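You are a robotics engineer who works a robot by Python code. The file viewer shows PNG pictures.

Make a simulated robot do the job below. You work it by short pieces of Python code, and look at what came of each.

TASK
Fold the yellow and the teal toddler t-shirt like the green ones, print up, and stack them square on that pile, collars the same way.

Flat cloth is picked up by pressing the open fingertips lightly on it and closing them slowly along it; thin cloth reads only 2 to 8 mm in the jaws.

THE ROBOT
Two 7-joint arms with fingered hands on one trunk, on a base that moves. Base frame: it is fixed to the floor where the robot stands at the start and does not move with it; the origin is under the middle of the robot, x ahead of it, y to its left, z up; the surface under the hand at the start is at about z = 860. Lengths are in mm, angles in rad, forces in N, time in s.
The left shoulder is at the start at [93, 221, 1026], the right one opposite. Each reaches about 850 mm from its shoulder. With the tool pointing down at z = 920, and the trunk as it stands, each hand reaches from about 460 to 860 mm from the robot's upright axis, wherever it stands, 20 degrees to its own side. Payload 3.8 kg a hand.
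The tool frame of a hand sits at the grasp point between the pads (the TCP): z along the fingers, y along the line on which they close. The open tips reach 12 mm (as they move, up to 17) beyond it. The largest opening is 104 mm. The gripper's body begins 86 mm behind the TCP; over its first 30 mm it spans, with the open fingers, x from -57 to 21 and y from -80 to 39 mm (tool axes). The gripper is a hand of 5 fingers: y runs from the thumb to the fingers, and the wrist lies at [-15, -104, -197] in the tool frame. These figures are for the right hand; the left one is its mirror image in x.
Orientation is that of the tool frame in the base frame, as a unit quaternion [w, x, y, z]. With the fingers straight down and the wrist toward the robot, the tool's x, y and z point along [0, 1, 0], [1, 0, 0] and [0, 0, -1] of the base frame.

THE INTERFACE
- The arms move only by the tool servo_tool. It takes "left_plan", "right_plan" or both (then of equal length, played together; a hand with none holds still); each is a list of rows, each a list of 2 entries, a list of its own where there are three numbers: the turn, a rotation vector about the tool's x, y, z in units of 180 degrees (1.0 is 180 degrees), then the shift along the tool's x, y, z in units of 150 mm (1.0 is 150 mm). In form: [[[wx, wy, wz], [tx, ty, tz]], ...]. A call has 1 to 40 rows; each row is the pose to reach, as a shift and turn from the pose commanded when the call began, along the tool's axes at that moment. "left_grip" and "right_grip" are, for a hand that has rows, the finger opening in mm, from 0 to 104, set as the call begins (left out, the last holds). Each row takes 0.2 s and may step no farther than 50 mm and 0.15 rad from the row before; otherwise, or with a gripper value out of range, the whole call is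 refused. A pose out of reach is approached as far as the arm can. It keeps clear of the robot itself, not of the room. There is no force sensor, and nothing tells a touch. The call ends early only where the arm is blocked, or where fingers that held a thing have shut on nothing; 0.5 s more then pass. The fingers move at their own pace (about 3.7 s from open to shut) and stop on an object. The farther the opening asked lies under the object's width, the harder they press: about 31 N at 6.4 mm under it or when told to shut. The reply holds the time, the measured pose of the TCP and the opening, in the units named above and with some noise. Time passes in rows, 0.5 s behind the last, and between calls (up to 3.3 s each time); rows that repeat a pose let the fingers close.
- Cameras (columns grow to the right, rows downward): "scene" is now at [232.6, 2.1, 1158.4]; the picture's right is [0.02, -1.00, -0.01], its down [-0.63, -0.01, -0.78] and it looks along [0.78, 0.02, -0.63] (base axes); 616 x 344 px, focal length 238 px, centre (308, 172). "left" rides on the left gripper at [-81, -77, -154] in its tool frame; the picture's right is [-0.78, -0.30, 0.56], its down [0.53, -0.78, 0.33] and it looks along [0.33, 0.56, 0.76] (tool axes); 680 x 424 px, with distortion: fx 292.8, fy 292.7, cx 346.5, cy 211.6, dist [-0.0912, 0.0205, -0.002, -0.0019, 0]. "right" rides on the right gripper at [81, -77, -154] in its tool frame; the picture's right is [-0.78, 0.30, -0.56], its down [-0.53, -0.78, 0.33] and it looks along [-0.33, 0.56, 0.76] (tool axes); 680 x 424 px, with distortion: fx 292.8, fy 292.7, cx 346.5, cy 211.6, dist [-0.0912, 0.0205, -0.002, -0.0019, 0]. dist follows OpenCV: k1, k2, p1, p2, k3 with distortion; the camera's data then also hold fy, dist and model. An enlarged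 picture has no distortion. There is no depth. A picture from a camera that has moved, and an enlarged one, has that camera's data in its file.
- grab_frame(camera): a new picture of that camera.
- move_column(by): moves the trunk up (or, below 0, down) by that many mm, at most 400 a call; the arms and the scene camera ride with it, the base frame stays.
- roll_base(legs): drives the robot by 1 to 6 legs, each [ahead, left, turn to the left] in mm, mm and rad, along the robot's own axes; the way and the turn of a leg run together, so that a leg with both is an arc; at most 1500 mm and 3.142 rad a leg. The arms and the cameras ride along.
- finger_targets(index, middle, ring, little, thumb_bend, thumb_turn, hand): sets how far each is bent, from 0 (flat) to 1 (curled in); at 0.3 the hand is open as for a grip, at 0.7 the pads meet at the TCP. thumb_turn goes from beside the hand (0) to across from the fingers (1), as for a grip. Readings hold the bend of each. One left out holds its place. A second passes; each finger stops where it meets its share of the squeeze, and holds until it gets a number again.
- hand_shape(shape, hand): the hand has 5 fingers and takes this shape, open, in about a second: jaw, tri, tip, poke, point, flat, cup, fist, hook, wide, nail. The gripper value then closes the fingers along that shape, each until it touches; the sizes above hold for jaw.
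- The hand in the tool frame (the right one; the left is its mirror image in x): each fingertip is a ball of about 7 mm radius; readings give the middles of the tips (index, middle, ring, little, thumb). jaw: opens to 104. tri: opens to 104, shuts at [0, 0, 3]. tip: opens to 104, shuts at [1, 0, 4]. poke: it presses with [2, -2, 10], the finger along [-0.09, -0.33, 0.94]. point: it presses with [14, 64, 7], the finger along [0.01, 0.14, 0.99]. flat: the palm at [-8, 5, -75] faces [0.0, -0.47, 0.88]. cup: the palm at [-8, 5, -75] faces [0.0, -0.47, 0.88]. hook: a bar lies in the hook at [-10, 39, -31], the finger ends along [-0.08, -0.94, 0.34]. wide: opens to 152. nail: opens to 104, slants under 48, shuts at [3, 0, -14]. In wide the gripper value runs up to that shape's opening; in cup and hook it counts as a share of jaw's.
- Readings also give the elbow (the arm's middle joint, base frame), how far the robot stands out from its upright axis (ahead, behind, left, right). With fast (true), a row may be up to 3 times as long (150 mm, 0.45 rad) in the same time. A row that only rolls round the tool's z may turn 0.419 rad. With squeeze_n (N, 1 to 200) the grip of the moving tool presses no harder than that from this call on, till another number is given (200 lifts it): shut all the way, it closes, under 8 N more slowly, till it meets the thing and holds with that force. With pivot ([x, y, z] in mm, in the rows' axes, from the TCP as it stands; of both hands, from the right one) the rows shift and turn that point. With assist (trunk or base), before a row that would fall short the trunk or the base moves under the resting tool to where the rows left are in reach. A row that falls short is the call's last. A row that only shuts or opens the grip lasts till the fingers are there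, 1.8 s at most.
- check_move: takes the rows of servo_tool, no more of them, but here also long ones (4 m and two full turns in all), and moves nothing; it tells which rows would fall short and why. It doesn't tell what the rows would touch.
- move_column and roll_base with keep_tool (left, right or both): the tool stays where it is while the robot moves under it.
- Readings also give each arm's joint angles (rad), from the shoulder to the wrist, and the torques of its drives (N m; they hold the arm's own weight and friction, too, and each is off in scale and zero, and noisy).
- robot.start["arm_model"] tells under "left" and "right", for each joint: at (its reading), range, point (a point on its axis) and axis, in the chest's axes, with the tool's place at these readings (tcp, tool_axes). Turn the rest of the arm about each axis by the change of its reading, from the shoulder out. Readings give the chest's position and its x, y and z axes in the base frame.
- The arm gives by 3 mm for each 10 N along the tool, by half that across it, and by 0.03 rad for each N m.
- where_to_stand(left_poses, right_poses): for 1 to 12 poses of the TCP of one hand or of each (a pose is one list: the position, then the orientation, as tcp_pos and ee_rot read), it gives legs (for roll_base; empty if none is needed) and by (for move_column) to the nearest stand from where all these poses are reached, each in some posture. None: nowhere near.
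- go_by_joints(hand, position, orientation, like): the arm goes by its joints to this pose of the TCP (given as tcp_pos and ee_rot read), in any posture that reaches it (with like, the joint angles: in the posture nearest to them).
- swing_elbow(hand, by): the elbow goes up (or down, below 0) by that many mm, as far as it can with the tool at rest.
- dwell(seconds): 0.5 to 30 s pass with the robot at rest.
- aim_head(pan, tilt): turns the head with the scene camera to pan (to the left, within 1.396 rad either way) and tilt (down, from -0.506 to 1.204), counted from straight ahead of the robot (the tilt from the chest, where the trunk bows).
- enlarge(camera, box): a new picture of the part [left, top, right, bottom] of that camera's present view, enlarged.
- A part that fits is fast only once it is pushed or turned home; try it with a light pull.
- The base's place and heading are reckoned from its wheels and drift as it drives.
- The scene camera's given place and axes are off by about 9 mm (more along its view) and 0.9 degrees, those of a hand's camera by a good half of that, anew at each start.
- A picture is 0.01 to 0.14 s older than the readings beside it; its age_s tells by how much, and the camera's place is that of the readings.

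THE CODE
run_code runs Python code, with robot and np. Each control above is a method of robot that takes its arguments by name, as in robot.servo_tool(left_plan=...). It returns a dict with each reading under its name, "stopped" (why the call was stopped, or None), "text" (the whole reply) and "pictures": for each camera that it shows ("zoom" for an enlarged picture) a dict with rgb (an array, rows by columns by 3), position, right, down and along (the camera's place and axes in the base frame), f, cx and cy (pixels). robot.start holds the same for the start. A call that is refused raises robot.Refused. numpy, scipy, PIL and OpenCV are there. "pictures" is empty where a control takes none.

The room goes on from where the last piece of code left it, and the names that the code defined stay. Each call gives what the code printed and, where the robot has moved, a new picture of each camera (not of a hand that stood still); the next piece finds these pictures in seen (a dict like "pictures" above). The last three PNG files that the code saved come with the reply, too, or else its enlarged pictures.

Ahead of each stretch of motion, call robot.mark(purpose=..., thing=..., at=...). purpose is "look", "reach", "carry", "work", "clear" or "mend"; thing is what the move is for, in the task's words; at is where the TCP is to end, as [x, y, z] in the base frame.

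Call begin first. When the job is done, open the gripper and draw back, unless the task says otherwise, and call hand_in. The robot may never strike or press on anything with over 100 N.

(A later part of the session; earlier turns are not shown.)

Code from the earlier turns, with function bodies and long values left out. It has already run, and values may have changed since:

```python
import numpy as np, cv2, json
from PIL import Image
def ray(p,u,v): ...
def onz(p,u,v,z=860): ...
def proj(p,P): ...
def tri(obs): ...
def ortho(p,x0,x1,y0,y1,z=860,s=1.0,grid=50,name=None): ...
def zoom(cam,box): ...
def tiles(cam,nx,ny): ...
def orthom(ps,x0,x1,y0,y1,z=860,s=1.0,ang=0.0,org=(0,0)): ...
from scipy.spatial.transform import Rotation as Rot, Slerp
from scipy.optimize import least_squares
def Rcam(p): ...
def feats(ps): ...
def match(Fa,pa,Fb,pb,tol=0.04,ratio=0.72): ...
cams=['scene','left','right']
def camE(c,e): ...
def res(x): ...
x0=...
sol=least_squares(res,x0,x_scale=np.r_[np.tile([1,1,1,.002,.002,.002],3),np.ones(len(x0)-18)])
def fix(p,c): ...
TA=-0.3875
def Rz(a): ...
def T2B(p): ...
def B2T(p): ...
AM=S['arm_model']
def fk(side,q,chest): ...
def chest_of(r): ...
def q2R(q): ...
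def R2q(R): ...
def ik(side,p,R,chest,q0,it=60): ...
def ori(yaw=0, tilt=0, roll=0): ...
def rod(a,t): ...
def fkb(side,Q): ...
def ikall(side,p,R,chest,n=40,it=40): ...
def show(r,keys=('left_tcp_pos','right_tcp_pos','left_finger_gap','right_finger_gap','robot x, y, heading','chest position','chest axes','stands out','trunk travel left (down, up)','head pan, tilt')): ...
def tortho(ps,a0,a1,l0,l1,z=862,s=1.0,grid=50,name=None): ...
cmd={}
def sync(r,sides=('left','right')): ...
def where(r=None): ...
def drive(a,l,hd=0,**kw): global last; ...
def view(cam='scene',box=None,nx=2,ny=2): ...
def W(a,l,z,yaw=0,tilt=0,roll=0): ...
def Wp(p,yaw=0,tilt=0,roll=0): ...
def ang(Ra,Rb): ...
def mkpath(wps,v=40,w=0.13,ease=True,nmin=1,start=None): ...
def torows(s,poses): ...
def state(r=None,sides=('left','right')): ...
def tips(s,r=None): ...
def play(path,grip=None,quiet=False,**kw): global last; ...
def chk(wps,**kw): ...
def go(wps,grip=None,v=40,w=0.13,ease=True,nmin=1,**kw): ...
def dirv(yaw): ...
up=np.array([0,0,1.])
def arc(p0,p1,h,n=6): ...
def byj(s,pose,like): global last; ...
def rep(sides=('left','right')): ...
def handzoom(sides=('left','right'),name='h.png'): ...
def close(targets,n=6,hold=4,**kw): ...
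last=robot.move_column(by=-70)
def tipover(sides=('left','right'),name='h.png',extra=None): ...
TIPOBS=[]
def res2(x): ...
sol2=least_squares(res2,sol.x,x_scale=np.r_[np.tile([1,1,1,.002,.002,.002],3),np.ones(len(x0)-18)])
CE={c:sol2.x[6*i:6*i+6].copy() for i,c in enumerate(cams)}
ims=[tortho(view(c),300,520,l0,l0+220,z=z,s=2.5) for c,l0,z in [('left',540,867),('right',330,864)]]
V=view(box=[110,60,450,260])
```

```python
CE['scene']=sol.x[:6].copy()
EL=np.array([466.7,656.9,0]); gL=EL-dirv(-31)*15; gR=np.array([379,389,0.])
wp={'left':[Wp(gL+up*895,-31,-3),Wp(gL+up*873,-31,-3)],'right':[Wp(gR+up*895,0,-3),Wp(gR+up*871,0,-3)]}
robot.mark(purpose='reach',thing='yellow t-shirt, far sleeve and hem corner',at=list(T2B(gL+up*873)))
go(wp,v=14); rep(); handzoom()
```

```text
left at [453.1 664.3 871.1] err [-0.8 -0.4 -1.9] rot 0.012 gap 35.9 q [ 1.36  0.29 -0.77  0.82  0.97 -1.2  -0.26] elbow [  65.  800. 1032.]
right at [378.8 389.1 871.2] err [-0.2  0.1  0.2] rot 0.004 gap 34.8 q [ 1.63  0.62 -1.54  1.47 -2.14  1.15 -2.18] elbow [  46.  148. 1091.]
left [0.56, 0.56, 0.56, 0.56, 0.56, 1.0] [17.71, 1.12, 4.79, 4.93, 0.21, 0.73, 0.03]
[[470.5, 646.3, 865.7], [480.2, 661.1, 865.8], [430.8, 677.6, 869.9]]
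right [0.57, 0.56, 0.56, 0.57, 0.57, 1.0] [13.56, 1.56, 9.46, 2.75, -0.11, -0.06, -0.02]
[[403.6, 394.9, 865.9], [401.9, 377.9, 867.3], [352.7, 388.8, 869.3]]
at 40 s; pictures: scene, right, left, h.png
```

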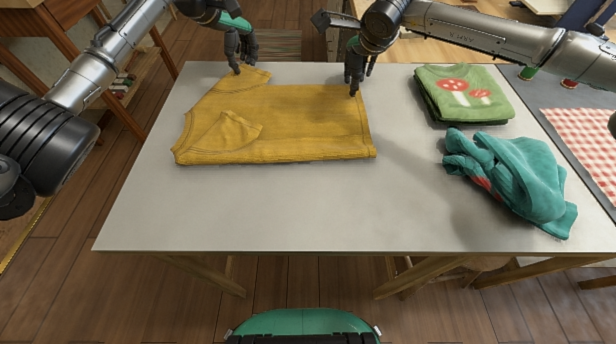

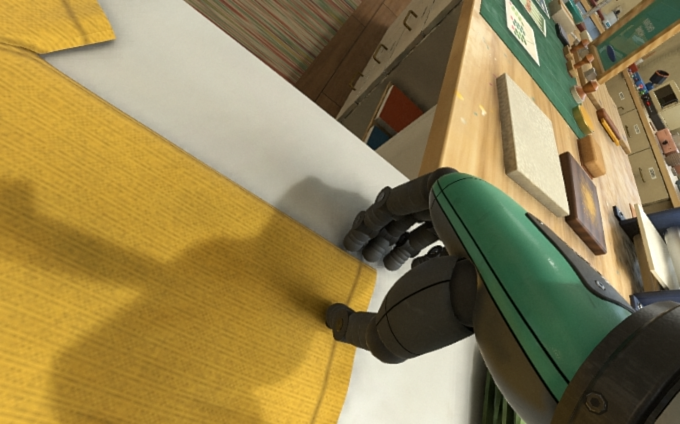

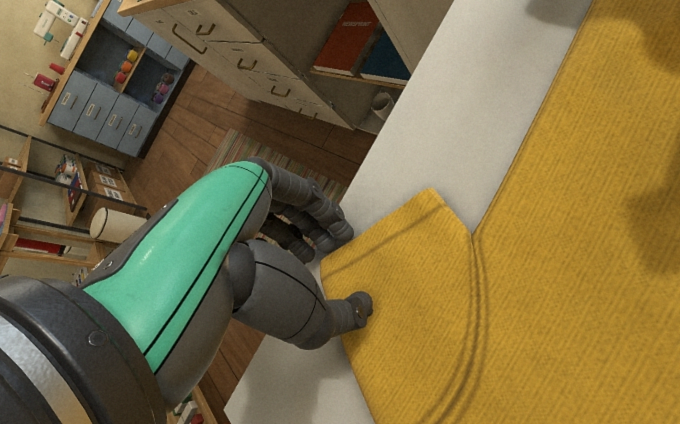

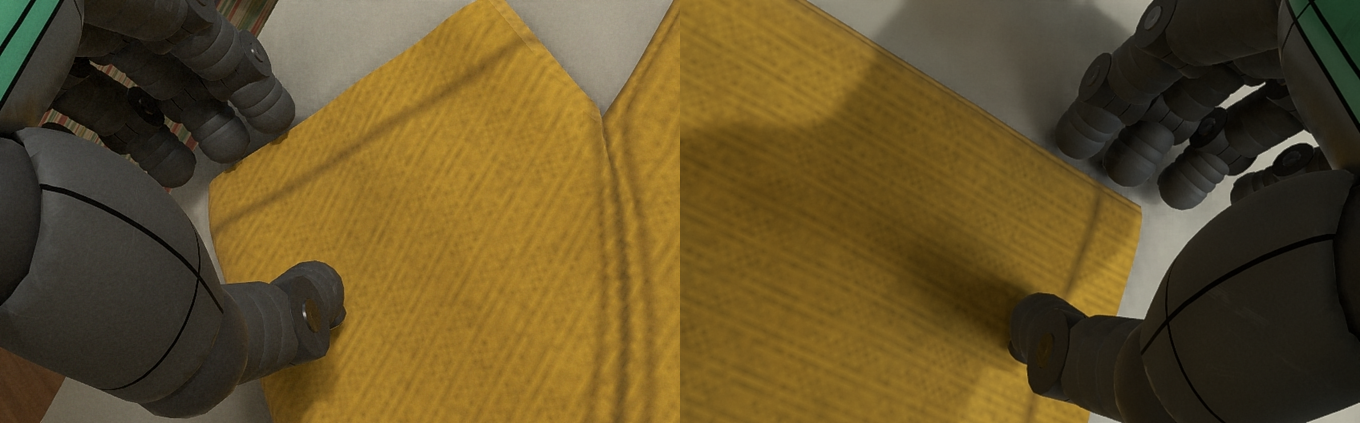

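```python
z0={s:last[s+'_tcp_pos'][2] for s in cmd}
go({'left':[Wp(gL+up*870,-31,-3)],'right':[Wp(gR+up*869,0,-3)]},v=3,ease=False); rep()
print({s:last[s+'_tcp_pos'][2]-z0[s] for s in cmd})
```

```text
left at [452.8 664.1 868. ] err [-1.  -0.6 -2. ] rot 0.01 gap 36.1 q [ 1.36  0.29 -0.77  0.82  0.97 -1.19 -0.26] elbow [  64.  800. 1031.]
right at [378.9 389.5 871.1] err [-0.1  0.5  2.1] rot 0.009 gap 35.4 q [ 1.63  0.62 -1.54  1.47 -2.15  1.15 -2.17] elbow [  46.  147. 1090.]
left [0.56, 0.56, 0.56, 0.56, 0.56, 1.0] [16.22, 1.17, 4.24, 4.02, 0.13, 0.35, 0.02]
[[470.3, 646.1, 862.6], [479.9, 660.9, 862.7], [430.6, 677.3, 866.7]]
right [0.57, 0.56, 0.56, 0.57, 0.57, 1.0] [11.97, 1.95, 6.86, 2.2, 0.23, 0.18, -0.05]
[[402.7, 395.4, 865.8], [402.1, 378.3, 867.2], [352.9, 389.2, 869.0]]
{'left': -3.1000000000000227, 'right': -0.10000000000002274}
at 42 s; pictures: scene
```

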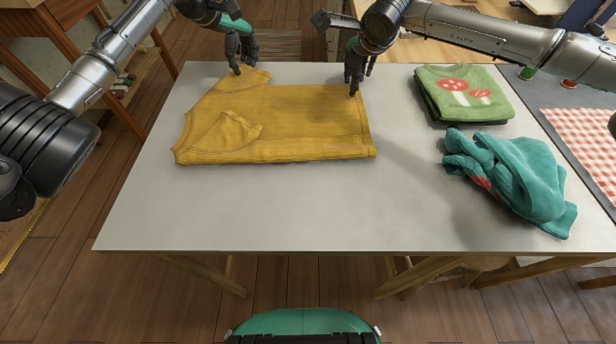

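```python
def touch(sides,step=2.5,nmax=4):
    act=list(sides)
    for k in range(nmax):
        z0={s:last[s+'_tcp_pos'][2] for s in act}
        play({s:[(cmd[s][0]-up*step,cmd[s][1])] for s in act},quiet=True)
        d={s:z0[s]-last[s+'_tcp_pos'][2] for s in act}; print({s:(round(d[s],1),last[s+'_tcp_pos'][2],last[s+'_joint torques'][0]) for s in act})
        act=[s for s in act if d[s]>step*0.55]
        if not act: break
touch(['left'],nmax=3); state(); rep(); handzoom()
```

```text
{'left': (-0.2, 868.2, 13.74)}
left at [453.  664.3 868.2] err [-0.9 -0.3  0.7] rot 0.002 gap 35.6 q [ 1.35  0.3  -0.77  0.83  0.97 -1.18 -0.26] elbow [  63.  802. 1029.]
right at [378.2 390.  871. ] err [-0.8  1.   2. ] rot 0.009 gap 35.9 q [ 1.63  0.62 -1.54  1.47 -2.15  1.15 -2.17] elbow [  46.  147. 1090.]
left [0.56, 0.56, 0.56, 0.56, 0.56, 1.0] [13.74, 0.6, 2.8, 3.71, 0.34, -0.18, 0.03]
[[470.5, 646.3, 863.1], [480.1, 661.2, 863.2], [430.7, 677.6, 866.6]]
right [0.56, 0.56, 0.56, 0.57, 0.57, 1.0] [11.94, 1.77, 7.18, 1.68, 0.16, 0.07, -0.15]
[[403.2, 395.2, 865.8], [401.3, 378.9, 867.1], [352.1, 389.7, 868.9]]
at 42 s; pictures: scene, h.png
```

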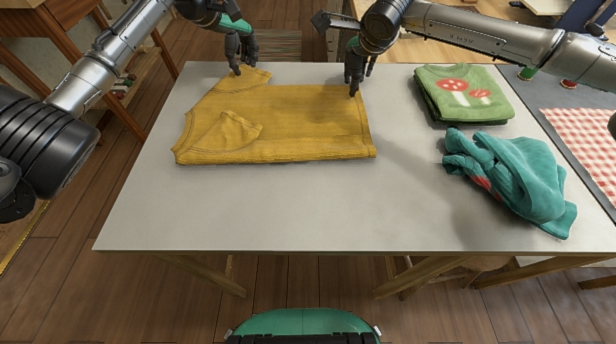

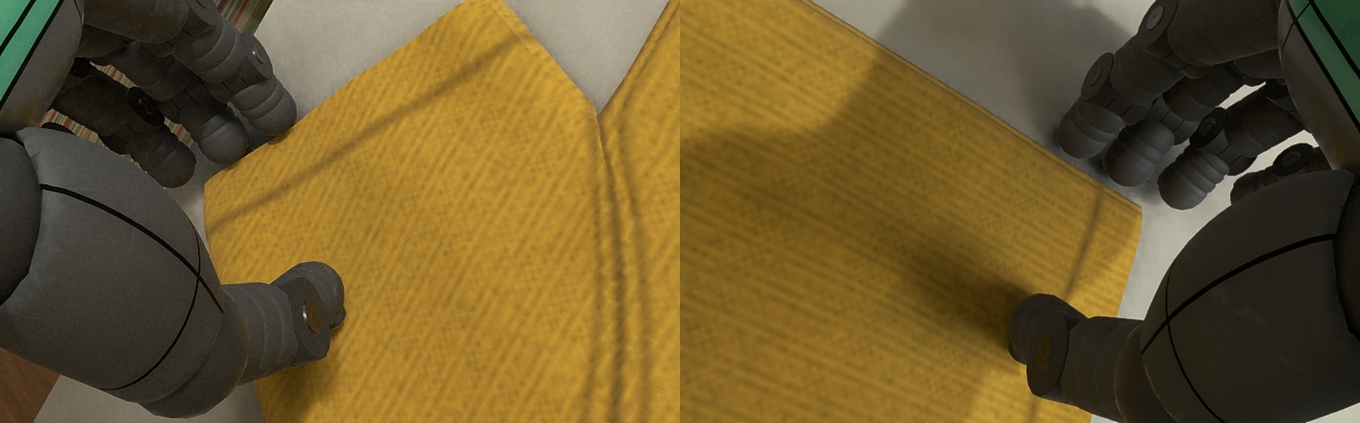

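```python
gL2=gL-dirv(-31)*14; gR2=gR-dirv(0)*14
close({'left':Wp(gL2+up*868,-31,-3),'right':Wp(gR2+up*869.5,0,-3)})
rep(); handzoom()
AL=arc(gL2+up*870,[205,668,886],95); AR=arc(gR2+up*871,[288,389,881],42)
for tl in [25,15]:
    wl=[Wp(p,-31+51*(i+1)/6,-3+(tl+3)*(i+1)/6) for i,p in enumerate(AL)]
    wr=[Wp(p,0,-3+(30+3)*(i+1)/6) for i,p in enumerate(AR)]
    chk({'left':wl,'right':wr})
```

```text
left at [440.4 671.  867.7] err [-1.4 -0.9 -0.3] rot 0.005 gap 0.0 q [ 1.31  0.35 -0.76  0.94  0.97 -1.21 -0.22] elbow [  56.  817. 1019.]
right at [363.8 389.5 870.7] err [-1.2  0.5  1.2] rot 0.002 gap 0.0 q [ 1.63  0.65 -1.54  1.54 -2.15  1.17 -2.14] elbow [  41.  140. 1091.]
left [0.68, 0.71, 0.71, 0.72, 0.69, 1.0] [14.36, 1.38, 3.66, 2.97, 0.08, 0.27, -0.05]
[[440.9, 663.0, 862.9], [446.7, 679.5, 864.2], [431.0, 675.2, 865.6]]
right [0.68, 0.7, 0.72, 0.72, 0.7, 1.0] [12.56, 3.25, 7.62, 1.65, -0.31, 0.17, -0.1]
[[368.1, 396.2, 865.0], [367.3, 377.5, 866.8], [357.9, 387.9, 868.7]]
10 rows: right hand would fall short: row 10 (row 10: joint 3, 5 at its end (1 is at the shoulder); short by 7.0 mm and 0.035 rad; another posture of the arm reaches the last pose; with assist the robot looks for a place from which the rows are in reach)
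left fingertips at the last pose, as now bent (base frame): [[764.0, 330.0, 883.0], [762.0, 347.0, 881.0], [760.0, 365.0, 884.0], [757.0, 380.0, 896.0], [751.0, 336.0, 878.0]]
right fingertips at the last pose, as now bent (base frame): [[739.0, 51.0, 877.0], [732.0, 34.0, 877.0], [720.0, 21.0, 878.0], [711.0, 10.0, 891.0], [727.0, 48.0, 874.0]]
10 rows: right hand would fall short: row 10 (row 10: joint 3, 5 at its end (1 is at the shoulder); short by 7.0 mm and 0.035 rad; another posture of the arm reaches the last pose; with assist the robot looks for a place from which the rows are in reach)
left fingertips at the last pose, as now bent (base frame): [[763.0, 330.0, 882.0], [761.0, 347.0, 881.0], [760.0, 365.0, 884.0], [759.0, 380.0, 897.0], [750.0, 336.0, 879.0]]
right fingertips at the last pose, as now bent (base frame): [[739.0, 51.0, 877.0], [732.0, 34.0, 877.0], [720.0, 21.0, 878.0], [711.0, 10.0, 891.0], [727.0, 48.0, 874.0]]
at 45 s; pictures: scene, right, left, h.png
```

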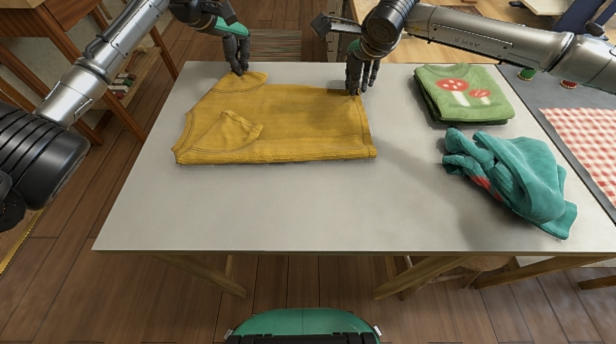

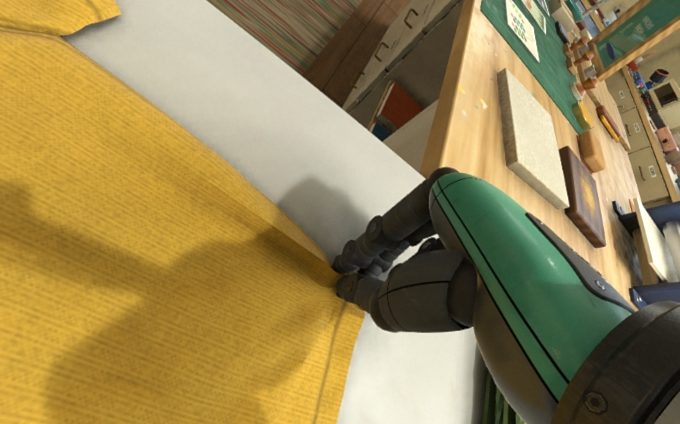

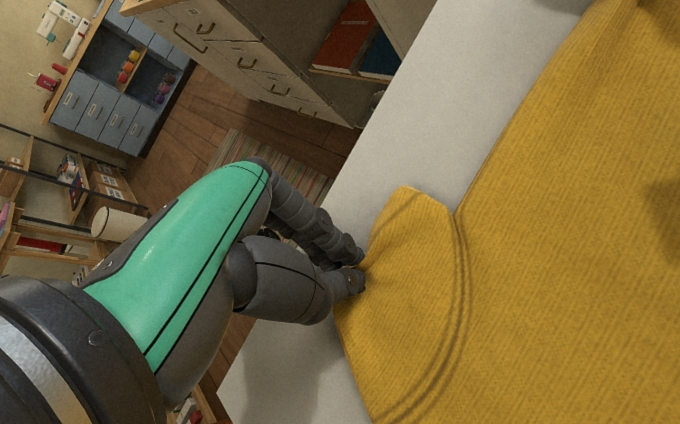

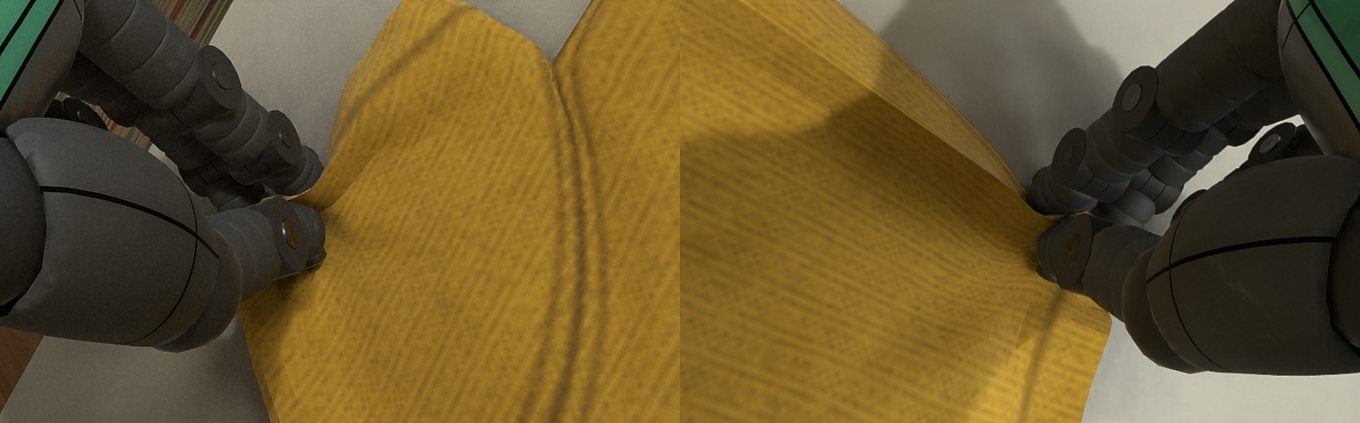

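```python
wl=[Wp(p,-31+51*(i+1)/6,-3+(25+3)*(i+1)/6) for i,p in enumerate(AL)]
wr=[Wp(p,0,-3+(21+3)*(i+1)/6) for i,p in enumerate(AR)]
r=chk({'left':wl,'right':wr})
if 'every row' in r['text']:
    robot.mark(purpose='work',thing='yellow t-shirt, fold the far side in',at=list(T2B([205,668,886])))
    go({'left':wl,'right':wr},v=22,w=0.09)
    V=view(box=[110,60,450,260]); tortho(V,100,520,330,850,z=867,s=2,name='t.png')
    ims=[tortho(view(c),130,400,l0,l0+270,z=z,s=2.3) for c,l0,z in [('left',520,868),('right',340,866)]]
    Image.fromarray(np.hstack(ims)).save('a.png')
```

```text
10 rows: every row is in reach
left fingertips at the last pose, as now bent (base frame): [[764.0, 330.0, 883.0], [762.0, 347.0, 881.0], [760.0, 365.0, 884.0], [757.0, 380.0, 896.0], [751.0, 336.0, 878.0]]
right fingertips at the last pose, as now bent (base frame): [[739.0, 51.0, 876.0], [731.0, 35.0, 876.0], [720.0, 21.0, 878.0], [712.0, 9.0, 891.0], [726.0, 49.0, 874.0]]
left at [204.4 667.4 884.2] err [-0.6 -0.6 -1.8] rot 0.012 gap 0.0 q [ 0.73  0.77 -0.98  2.39 -0.18 -1.78  1.32] elbow [-75. 921. 935.]
right at [287.3 388.9 879.5] err [-0.7 -0.1 -1.5] rot 0.001 gap 0.0 q [ 1.52  0.93 -1.63  2.15 -2.83  1.23 -1.64] elbow [ -14.   77. 1074.]
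at 49 s; pictures: scene, right, left, t.png, a.png
```

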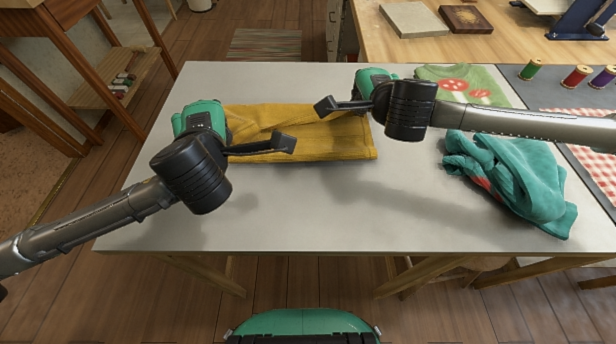

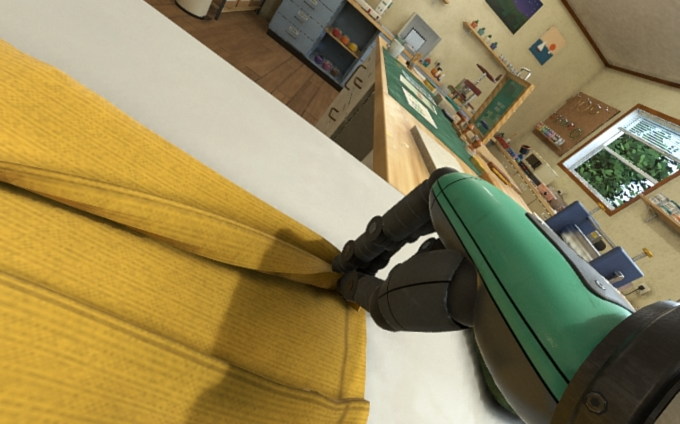

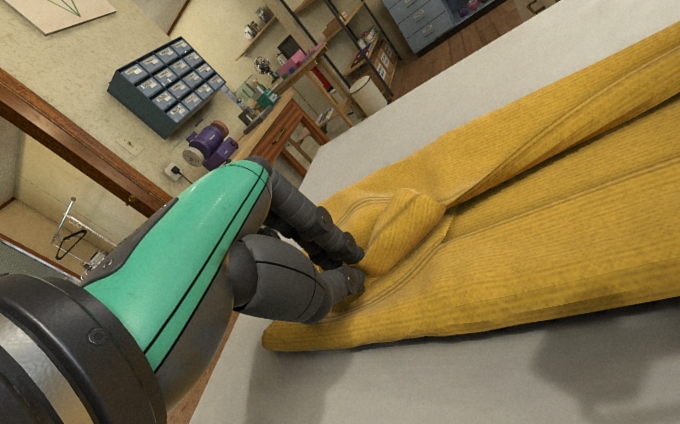

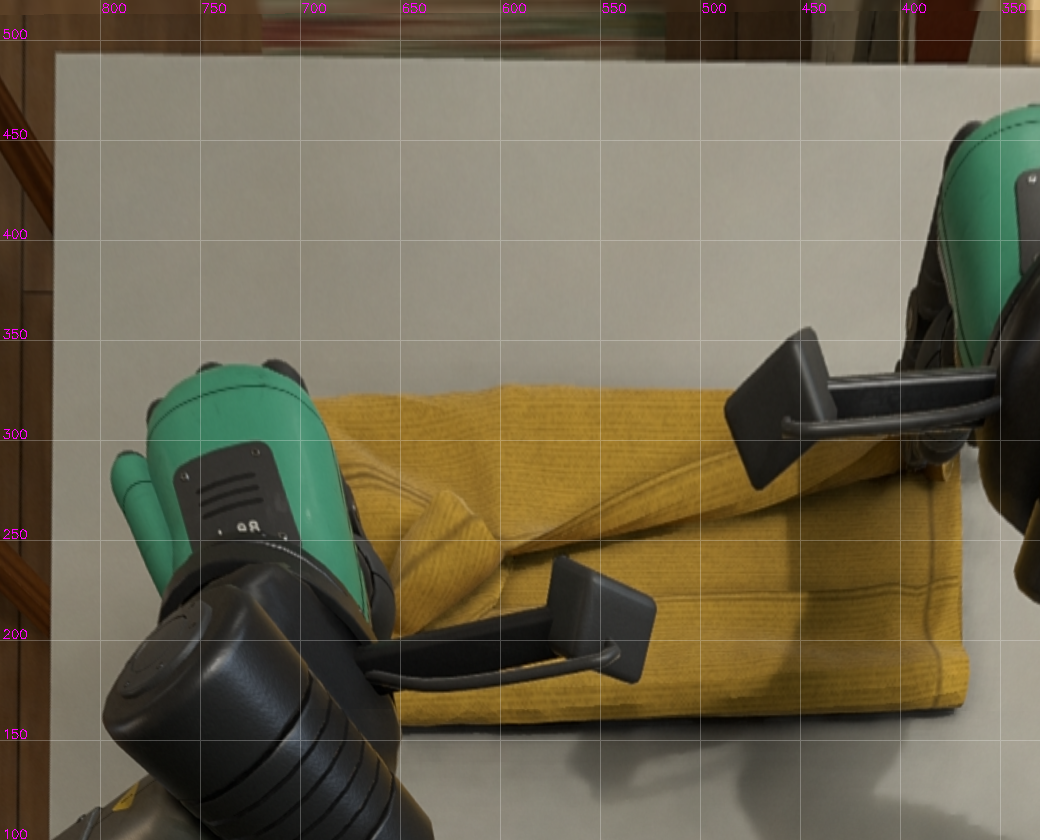

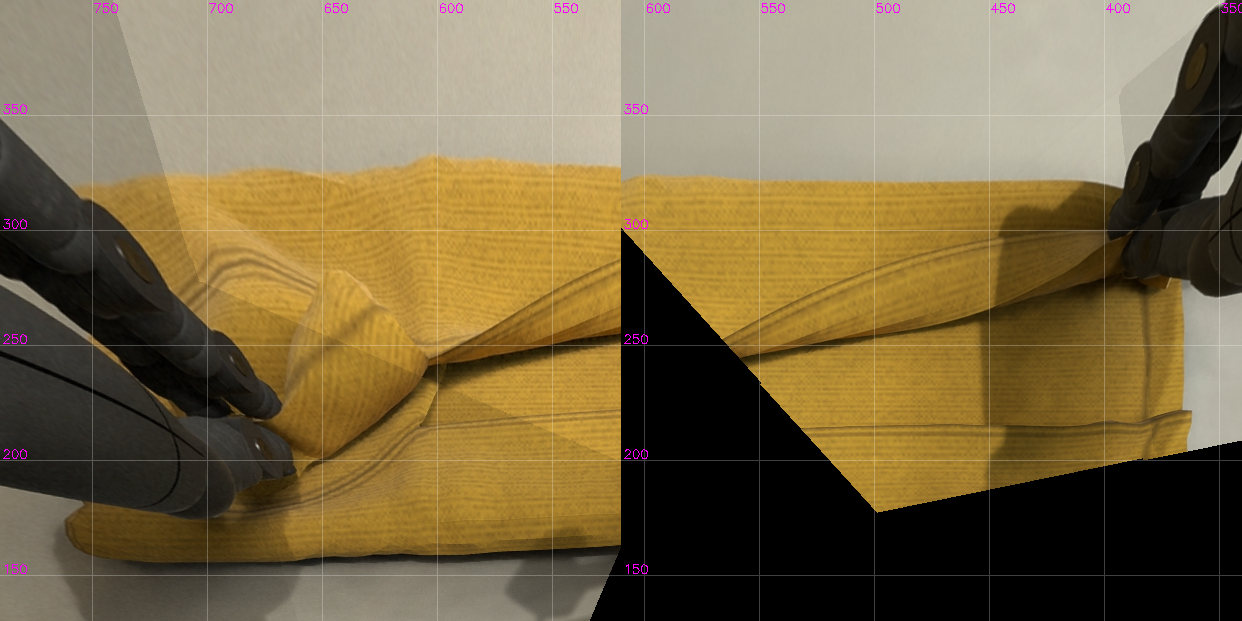

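```python
robot.mark(purpose='clear',thing='yellow t-shirt',at=list(T2B([190,665,900])))
go({'left':[W(203,668,892,20,22),W(192,664,901,20,16)],'right':[W(286,389,887,0,20),W(272,389,893,0,15)]},grip=32,v=3.5,ease=False,nmin=6)
handzoom()
ims=[tortho(view(c),130,400,l0,l0+270,z=z,s=2.3) for c,l0,z in [('left',520,868),('right',340,866)]]
Image.fromarray(np.hstack(ims)).save('a.png')
```

```text
left at [191.6 664.5 899.2] err [-0.4  0.5 -1.8] rot 0.01 gap 32.5 q [ 0.78  0.73 -0.88  2.41  0.06 -1.9   1.26] elbow [-61. 913. 938.]
right at [271.6 388.6 891.1] err [-0.4 -0.4 -1.9] rot 0.005 gap 32.2 q [ 1.57  0.95 -1.59  2.18 -2.65  1.26 -1.72] elbow [ -14.   74. 1084.]
at 52 s; pictures: scene, right, left, h.png, a.png
```

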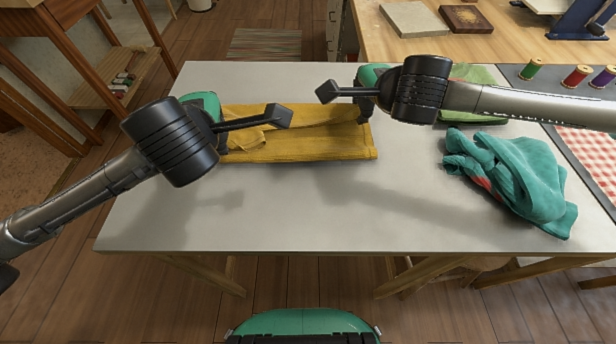

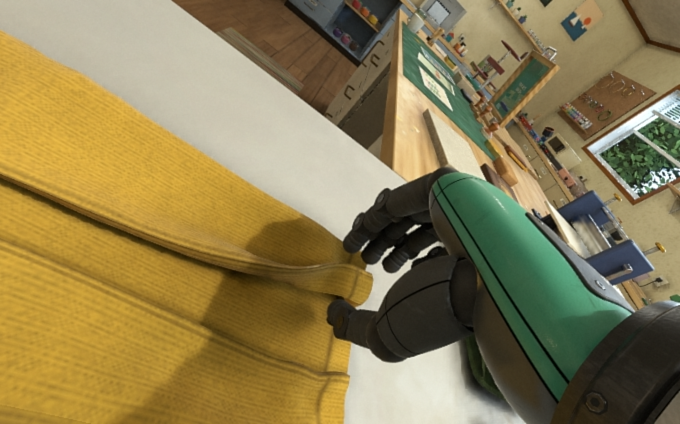

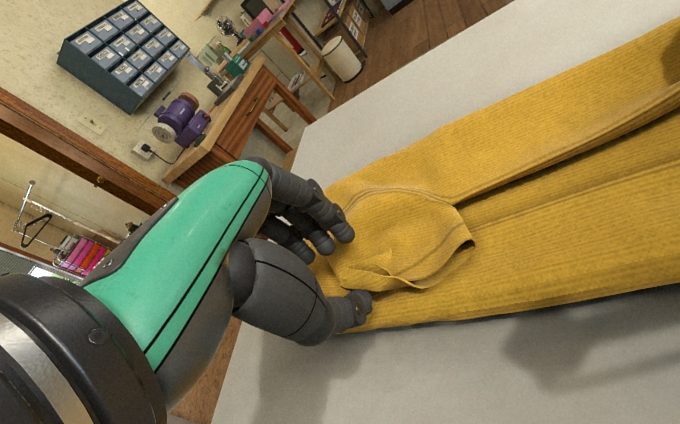

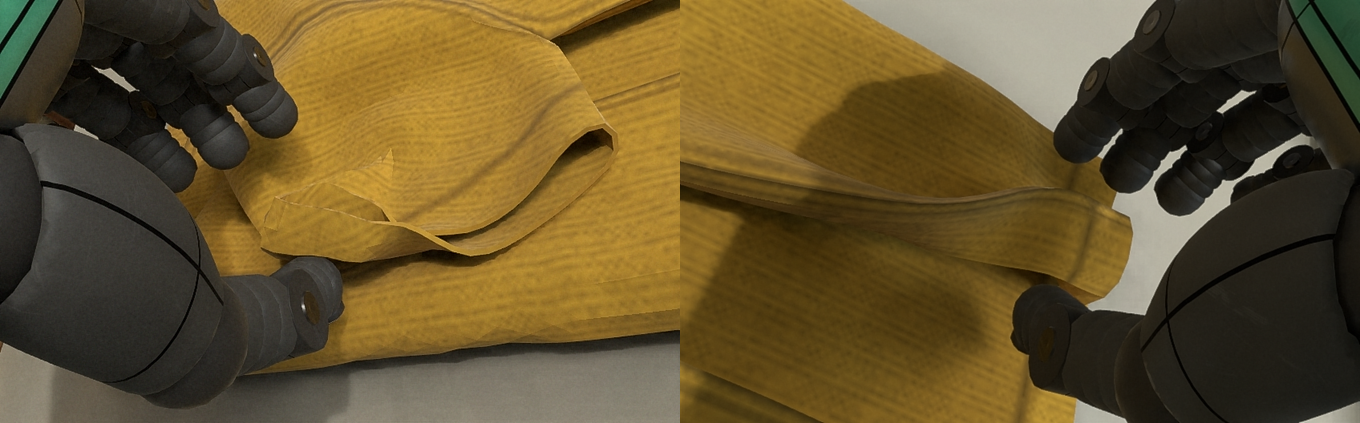

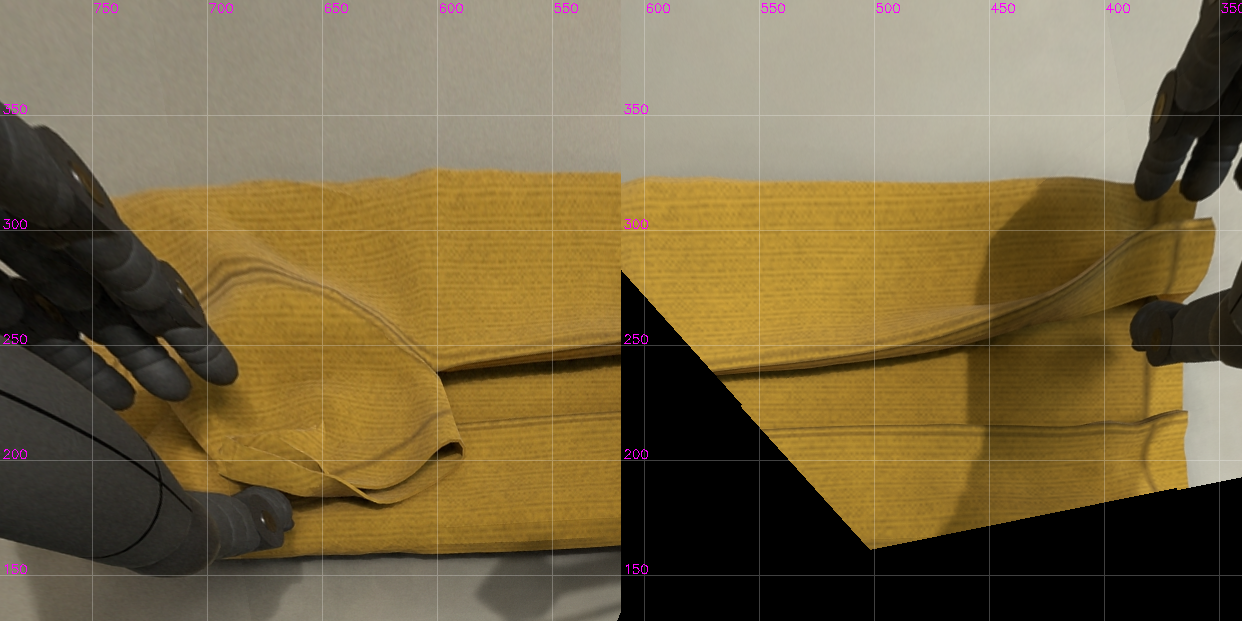

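```python
robot.mark(purpose='work',thing='yellow t-shirt, smooth the hem corner',at=list(T2B([222,392,890])))
go({'right':[W(279,392,890,0,-2),W(268,392,887,0,-8),W(225,392,887,0,-8)]},v=10,w=0.09,quiet=True)
robot.mark(purpose='reach',thing='yellow t-shirt, shoulders',at=list(T2B([200,470,990])))
wp={'right':[W(215,400,920,8,-8),W(200,450,990,50,0)],'left':[W(200,675,940,5,8),W(260,760,1000,-50,5)]}
r=chk(wp)
if 'every row' in r['text']: go(wp,v=35)
V=view(box=[110,60,450,260]); tortho(V,100,400,330,850,z=868,s=2,name='t.png')
```

```text
12 rows: every row is in reach
left fingertips at the last pose, as now bent (base frame): [[847.0, 377.0, 996.0], [863.0, 382.0, 996.0], [879.0, 387.0, 1000.0], [893.0, 391.0, 1012.0], [838.0, 423.0, 993.0]]
right fingertips at the last pose, as now bent (base frame): [[690.0, 153.0, 984.0], [698.0, 138.0, 984.0], [706.0, 124.0, 988.0], [715.0, 111.0, 1000.0], [651.0, 125.0, 985.0]]
right at [199.  449.8 987.8] err [-1.  -0.2 -2.2] rot 0.005 gap 32.2 q [ 1.71  0.93 -1.34  2.09 -1.67  1.15 -2.82] elbow [  -9.   77. 1121.]
left at [260.3 759.5 998.1] err [ 0.3 -0.5 -1.9] rot 0.006 gap 32.5 q [ 0.94  0.94 -0.32  1.82  1.47 -1.49 -0.32] elbow [ -63.  965. 1009.]
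at 57 s; pictures: scene, right, left, t.png
```

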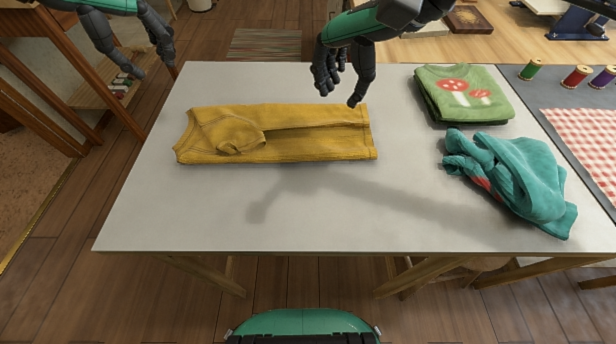

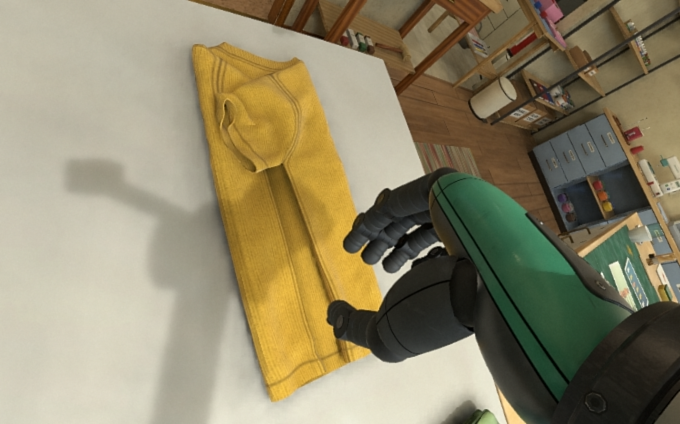

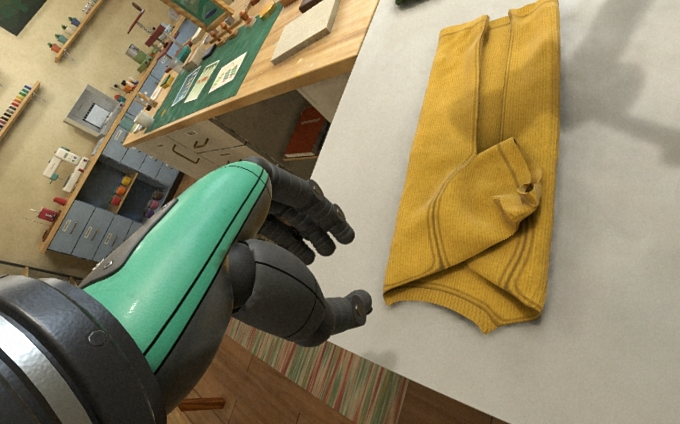

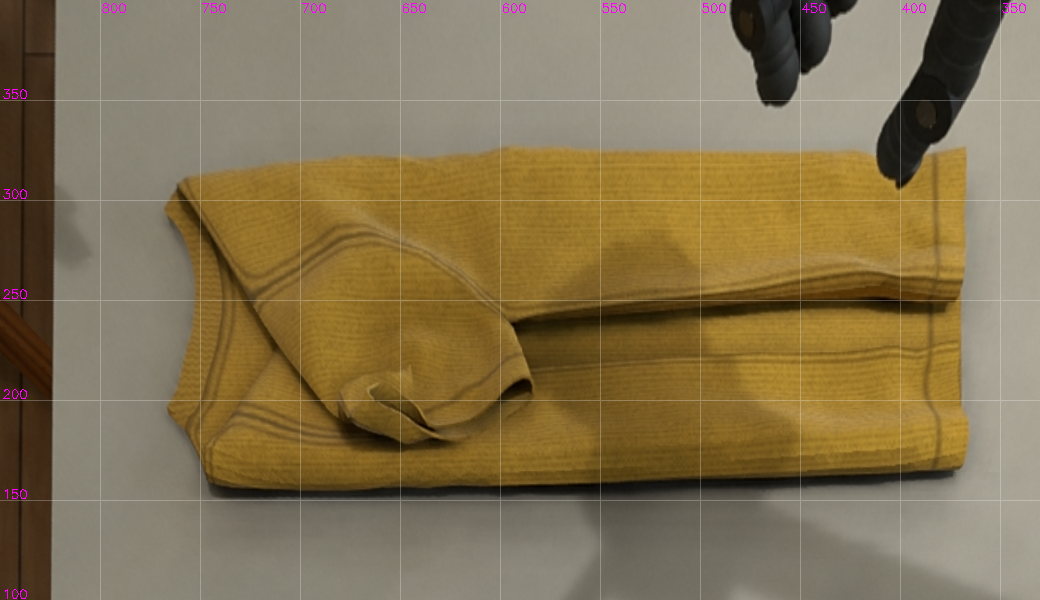

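```python
CH={0:(54.5,1036.9,np.arcsin(0.2914)),150:(-2.6,1198.0,np.arcsin(0.093))}
x,y,h=last['robot x, y, heading']; cpn,cRn=chest_of(last); loc=Rz(-h)@(cpn-np.array([x,y,0])); print(loc,np.arcsin(-cRn[2,0]))
CH[80]=(loc[0]+1.3,loc[2],np.arcsin(-cRn[2,0]))
def chest_at(a,l,hd=0,col=80):
    ks=sorted(CH); f=lambda i:np.interp(col,ks+[337],[CH[k][i] for k in ks]+[(-30,1390,0.0)[i]])
    Rb=Rz(TA+np.radians(hd)); return T2B([a,l,0])+Rb@np.array([f(0)-1.3,0,f(1)]), Rb@Rot.from_rotvec([0,f(2),0]).as_matrix()
def best(side,pose,ch):
    Q,pts=ikall(side,*pose,ch,n=48,it=30)
    if not len(Q): return None
    k=(Q[:,5]<0.3)&(Q[:,1]<1.57)&(pts[:,3,2]>925)&(Q[:,3]>0.45)
    if not k.any(): return None
    rg=np.array(AM[side]['range']); m=np.minimum(Q-rg[:,0],rg[:,1]-Q).min(1)*k; i=np.argmax(m); return m[i],Q[i]
def feas(stand,poses):
    ch=chest_at(*stand); out=[]
    for s,p in poses:
        b=best(s,p,ch); out.append('  -- ' if b is None else '%5.2f'%b[0])
    print(stand,' '.join(out))
poses=[('left',W(292,735,875,-90,8)),('right',W(178,722,875,90,-8)),('left',W(292,570,1000,-90,-15)),('right',W(178,565,1000,90,15)),('left',W(292,400,890,-90,-40)),('right',W(178,405,890,90,35))]
for st in [(-268,510,0,80),(-300,560,0,80),(-300,480,0,80),(-300,400,0,80),(-280,450,0,80),(-300,480,-15,80),(-300,450,15,80),(-300,600,-20,80)]: feas(st,poses)
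print('swapped corners')
poses=[('left',W(178,722,875,-90,8)),('right',W(292,735,875,90,-8)),('left',W(178,570,1000,-90,-15)),('right',W(292,565,1000,90,15)),('left',W(178,405,890,-90,-40)),('right',W(292,400,890,90,35))]
for st in [(-268,510,0,80),(-300,560,0,80),(-268,560,0,80),(-268,600,0,80),(-300,480,0,80),(-300,450,15,80),(-300,600,-20,80)]: feas(st,poses)
print('carry')
poses=[('left',W(298,545,878,-135,10)),('right',W(180,545,878,-45,10)),('left',W(275,222,915,-45,10)),('right',W(275,104,915,45,10))]
for st in [(-268,510,0,80),(-268,560,0,80),(-268,600,0,80),(-268,650,-20,80),(-268,400,0,80),(-268,300,0,80),(-280,170,0,80),(-300,350,-20,80)]: feas(st,poses)
```

```text
[  20.878    2.03  1126.2  ] 0.17306259712541672
(-268, 510, 0, 80)  0.66  0.34  0.67  0.67   --   0.70
(-300, 560, 0, 80)  0.69  0.47  0.37  0.75   --   0.67
(-300, 480, 0, 80)  0.44  0.16  0.57  0.85   --   0.81
(-300, 400, 0, 80)  0.45   --   0.37  0.71  0.26  0.80
(-280, 450, 0, 80)  0.51  0.07  0.56  0.53  0.11  0.52
(-300, 480, -15, 80)  0.52   --   0.55  0.21  0.49  0.33
(-300, 450, 15, 80)   --   0.47  0.29  0.63   --   0.58
(-300, 600, -20, 80)  0.73  0.05  0.62  0.52   --   0.52
swapped corners
(-268, 510, 0, 80)  0.67   --   0.69  0.80  0.28  0.70
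(-300, 560, 0, 80)  0.76   --   0.73  0.65   --   0.48
(-268, 560, 0, 80)  0.62  0.18  0.43  0.80  0.07  0.59
(-268, 600, 0, 80)  0.60  0.36  0.78  0.77   --   0.49
(-300, 480, 0, 80)  0.52   --   0.45  0.66  0.34  0.61
(-300, 450, 15, 80)  0.59   --   0.54  0.72   --   0.65
(-300, 600, -20, 80)  0.46   --   0.61   --   0.39   -- 
carry
(-268, 510, 0, 80)   --   0.31  0.17  0.86
(-268, 560, 0, 80)   --   0.40   --   0.83
(-268, 600, 0, 80)   --   0.30   --   0.72
(-268, 650, -20, 80)  0.51  0.13  0.11   -- 
(-268, 400, 0, 80)  0.16   --   0.57  0.74
(-268, 300, 0, 80)   --    --   0.75  0.60
(-280, 170, 0, 80)   --    --   0.63  0.62
(-300, 350, -20, 80)  0.24   --   0.63  0.96
at 57 s; pictures: none, as the robot has not moved
```

```python
tp=W(178,600,1000,90,-6); b=best('right',tp,chest_of(last)); print(b)
robot.mark(purpose='reach',thing='yellow t-shirt, shoulders',at=list(tp[0]))
byj('right',tp,[float(x) for x in b[1]])
gL=np.array([290,750,0.]); gR=np.array([176,743,0.])
wp={'left':[Wp(gL+[0,10,960],-85,8),Wp(gL+up*900,-90,8)],'right':[Wp(gR+[0,-30,955],90,-6),Wp(gR+up*900,90,-6)]}
r=chk(wp)
```

```text
(np.float64(0.7421038003328113), array([ 2.118,  0.364, -1.753,  1.639,  2.12 , -1.   , -0.402]))
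None
right at [178.  600.  999.7] err [-0.   0.  -0.3] rot 0.004 gap 32.2 q [ 2.07  0.37 -1.7   1.64  2.07 -1.04 -0.38] elbow [  62.  214. 1206.]
8 rows: every row is in reach
left fingertips at the last pose, as now bent (base frame): [[854.0, 361.0, 897.0], [870.0, 355.0, 897.0], [886.0, 349.0, 901.0], [899.0, 343.0, 913.0], [877.0, 402.0, 892.0]]
right fingertips at the last pose, as now bent (base frame): [[764.0, 440.0, 894.0], [780.0, 433.0, 894.0], [795.0, 429.0, 897.0], [811.0, 426.0, 909.0], [752.0, 394.0, 900.0]]
at 62 s; pictures: scene, right
```

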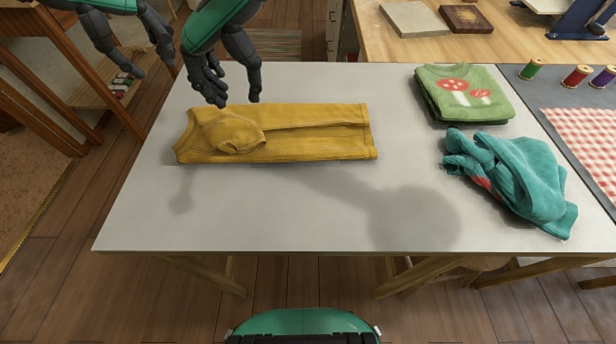

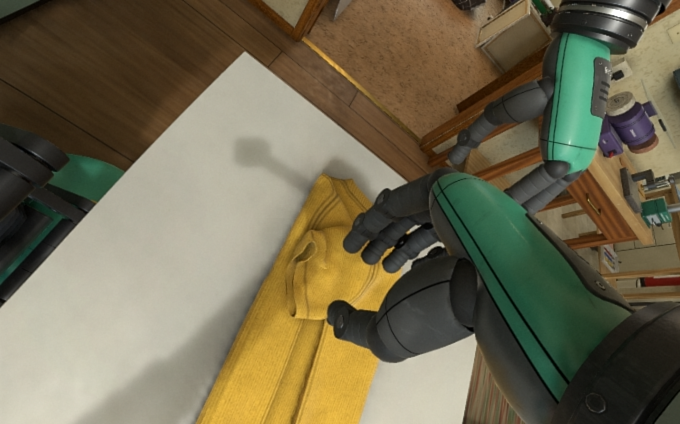

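```python
sync(last,['left'])
robot.mark(purpose='reach',thing='yellow t-shirt, shoulders',at=list(T2B(gL+up*900)))
go(wp,grip=43,v=30); rep()
def mark_ortho(c,a0,a1,l0,l1,z,s=3,hands=None,box=None):
    im=tortho(view(c,box=box),a0,a1,l0,l1,z=z,s=s)
    for h in (hands or [c]):
        for i,t in enumerate(tips(h)):
            if i!=3: cv2.circle(im,(int((l1-t[1])*s),int((a1-t[0])*s)),int(7*s),(255,0,0) if i==4 else (0,255,0),1)
    return im
def two(a0,a1,l0,l1,z,s=3,name='a.png'):
    Image.fromarray(np.hstack([mark_ortho(c,a0,a1,l0,l1,z,s) for c in ['left','right']])).save(name)
two(130,350,620,830,866)
```

```text
left at [289.9 750.3 899.9] err [-0.1  0.3 -0.1] rot 0.006 gap 40.8 q [ 1.05  0.68 -0.46  1.27  1.63 -1.7  -1.22] elbow [-11. 909. 988.]
right at [176.5 743.  900.8] err [ 0.5 -0.   0.8] rot 0.004 gap 42.1 q [ 1.81 -0.1  -1.68  1.23  1.83 -0.96 -0.3 ] elbow [  80.  351. 1135.]
left [0.54, 0.54, 0.53, 0.54, 0.55, 1.0] [14.77, 4.68, 5.92, 4.11, 0.83, 0.32, 0.0]
[[283.9, 721.1, 900.3], [301.3, 722.3, 900.0], [290.2, 778.6, 892.8]]
right [0.54, 0.53, 0.53, 0.54, 0.54, 1.0] [14.03, 1.97, 10.7, -0.01, 0.34, 0.7, -0.02]
[[170.4, 771.1, 893.7], [188.0, 771.0, 893.7], [176.3, 713.5, 900.7]]
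at 65 s; pictures: scene, right, left, a.png
```

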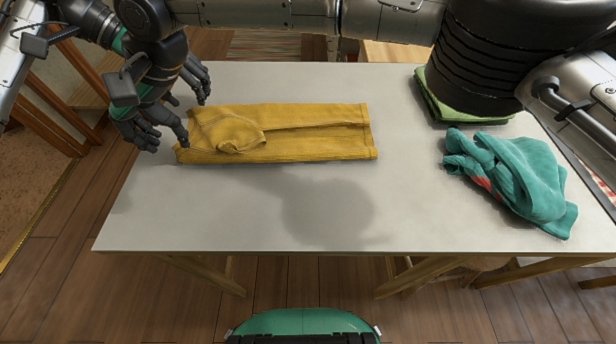

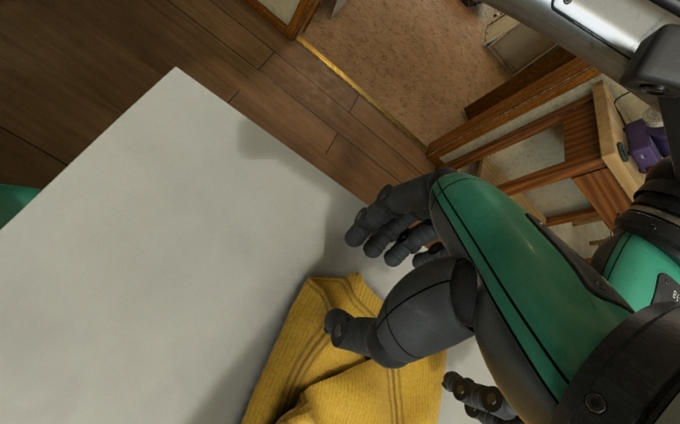

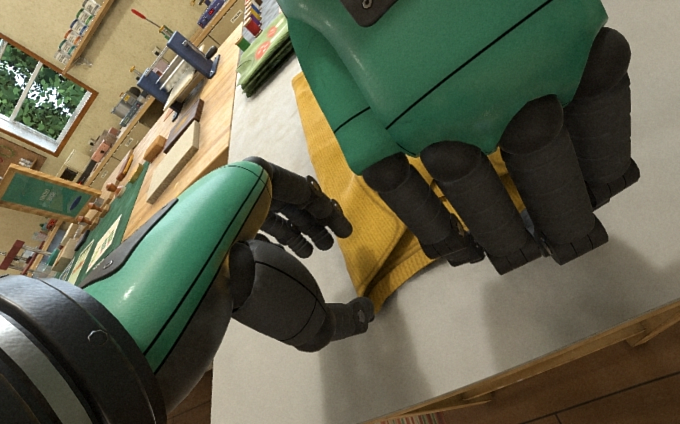

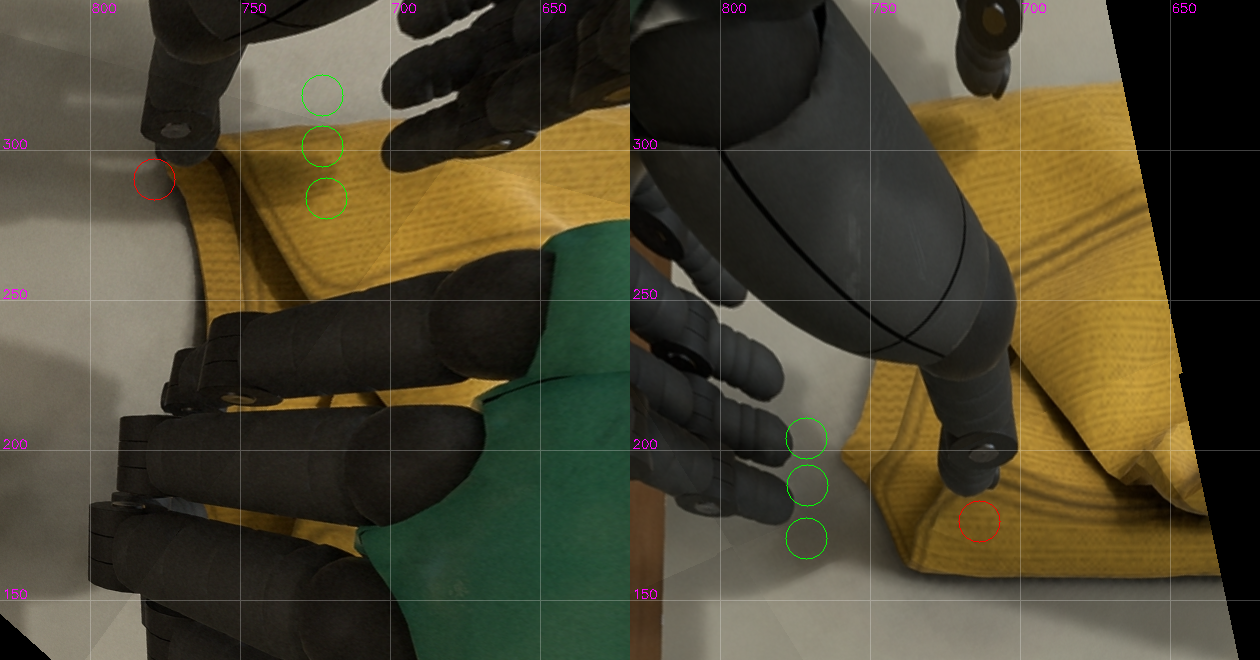

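```python
gL=np.array([288,753,0.]); gR=np.array([177,735,0.])
go({'left':[Wp(gL+up*888,-90,8),Wp(gL+up*872,-90,8)],'right':[Wp(gR+up*888,90,-6),Wp(gR+up*871,90,-6)]},v=10); rep()
need=[s for s in cmd if last[s+'_tcp_pos'][2]-cmd[s][0][2]<1.3]
if need: touch(need,nmax=3); state(); rep()
handzoom()
```

```text
left at [287.7 753.4 874.1] err [-0.3  0.4  2.1] rot 0.004 gap 41.1 q [ 1.    0.68 -0.47  1.26  1.62 -1.67 -1.26] elbow [-17. 909. 980.]
right at [177.  735.6 873.4] err [-0.   0.6  2.4] rot 0.004 gap 42.1 q [ 1.68 -0.07 -1.61  1.25  1.68 -1.   -0.3 ] elbow [  82.  343. 1100.]
left [0.54, 0.54, 0.53, 0.54, 0.56, 1.0] [12.79, 4.75, 4.55, 3.8, 0.52, 0.14, 0.02]
[[281.7, 724.2, 874.4], [299.1, 725.4, 874.1], [288.0, 781.7, 866.3]]
right [0.54, 0.53, 0.53, 0.54, 0.54, 1.0] [13.04, 1.86, 9.51, 2.43, 0.16, 0.47, -0.03]
[[170.9, 763.7, 866.3], [188.5, 763.6, 866.3], [176.8, 706.1, 873.3]]
at 66 s; pictures: scene, right, left, h.png
```

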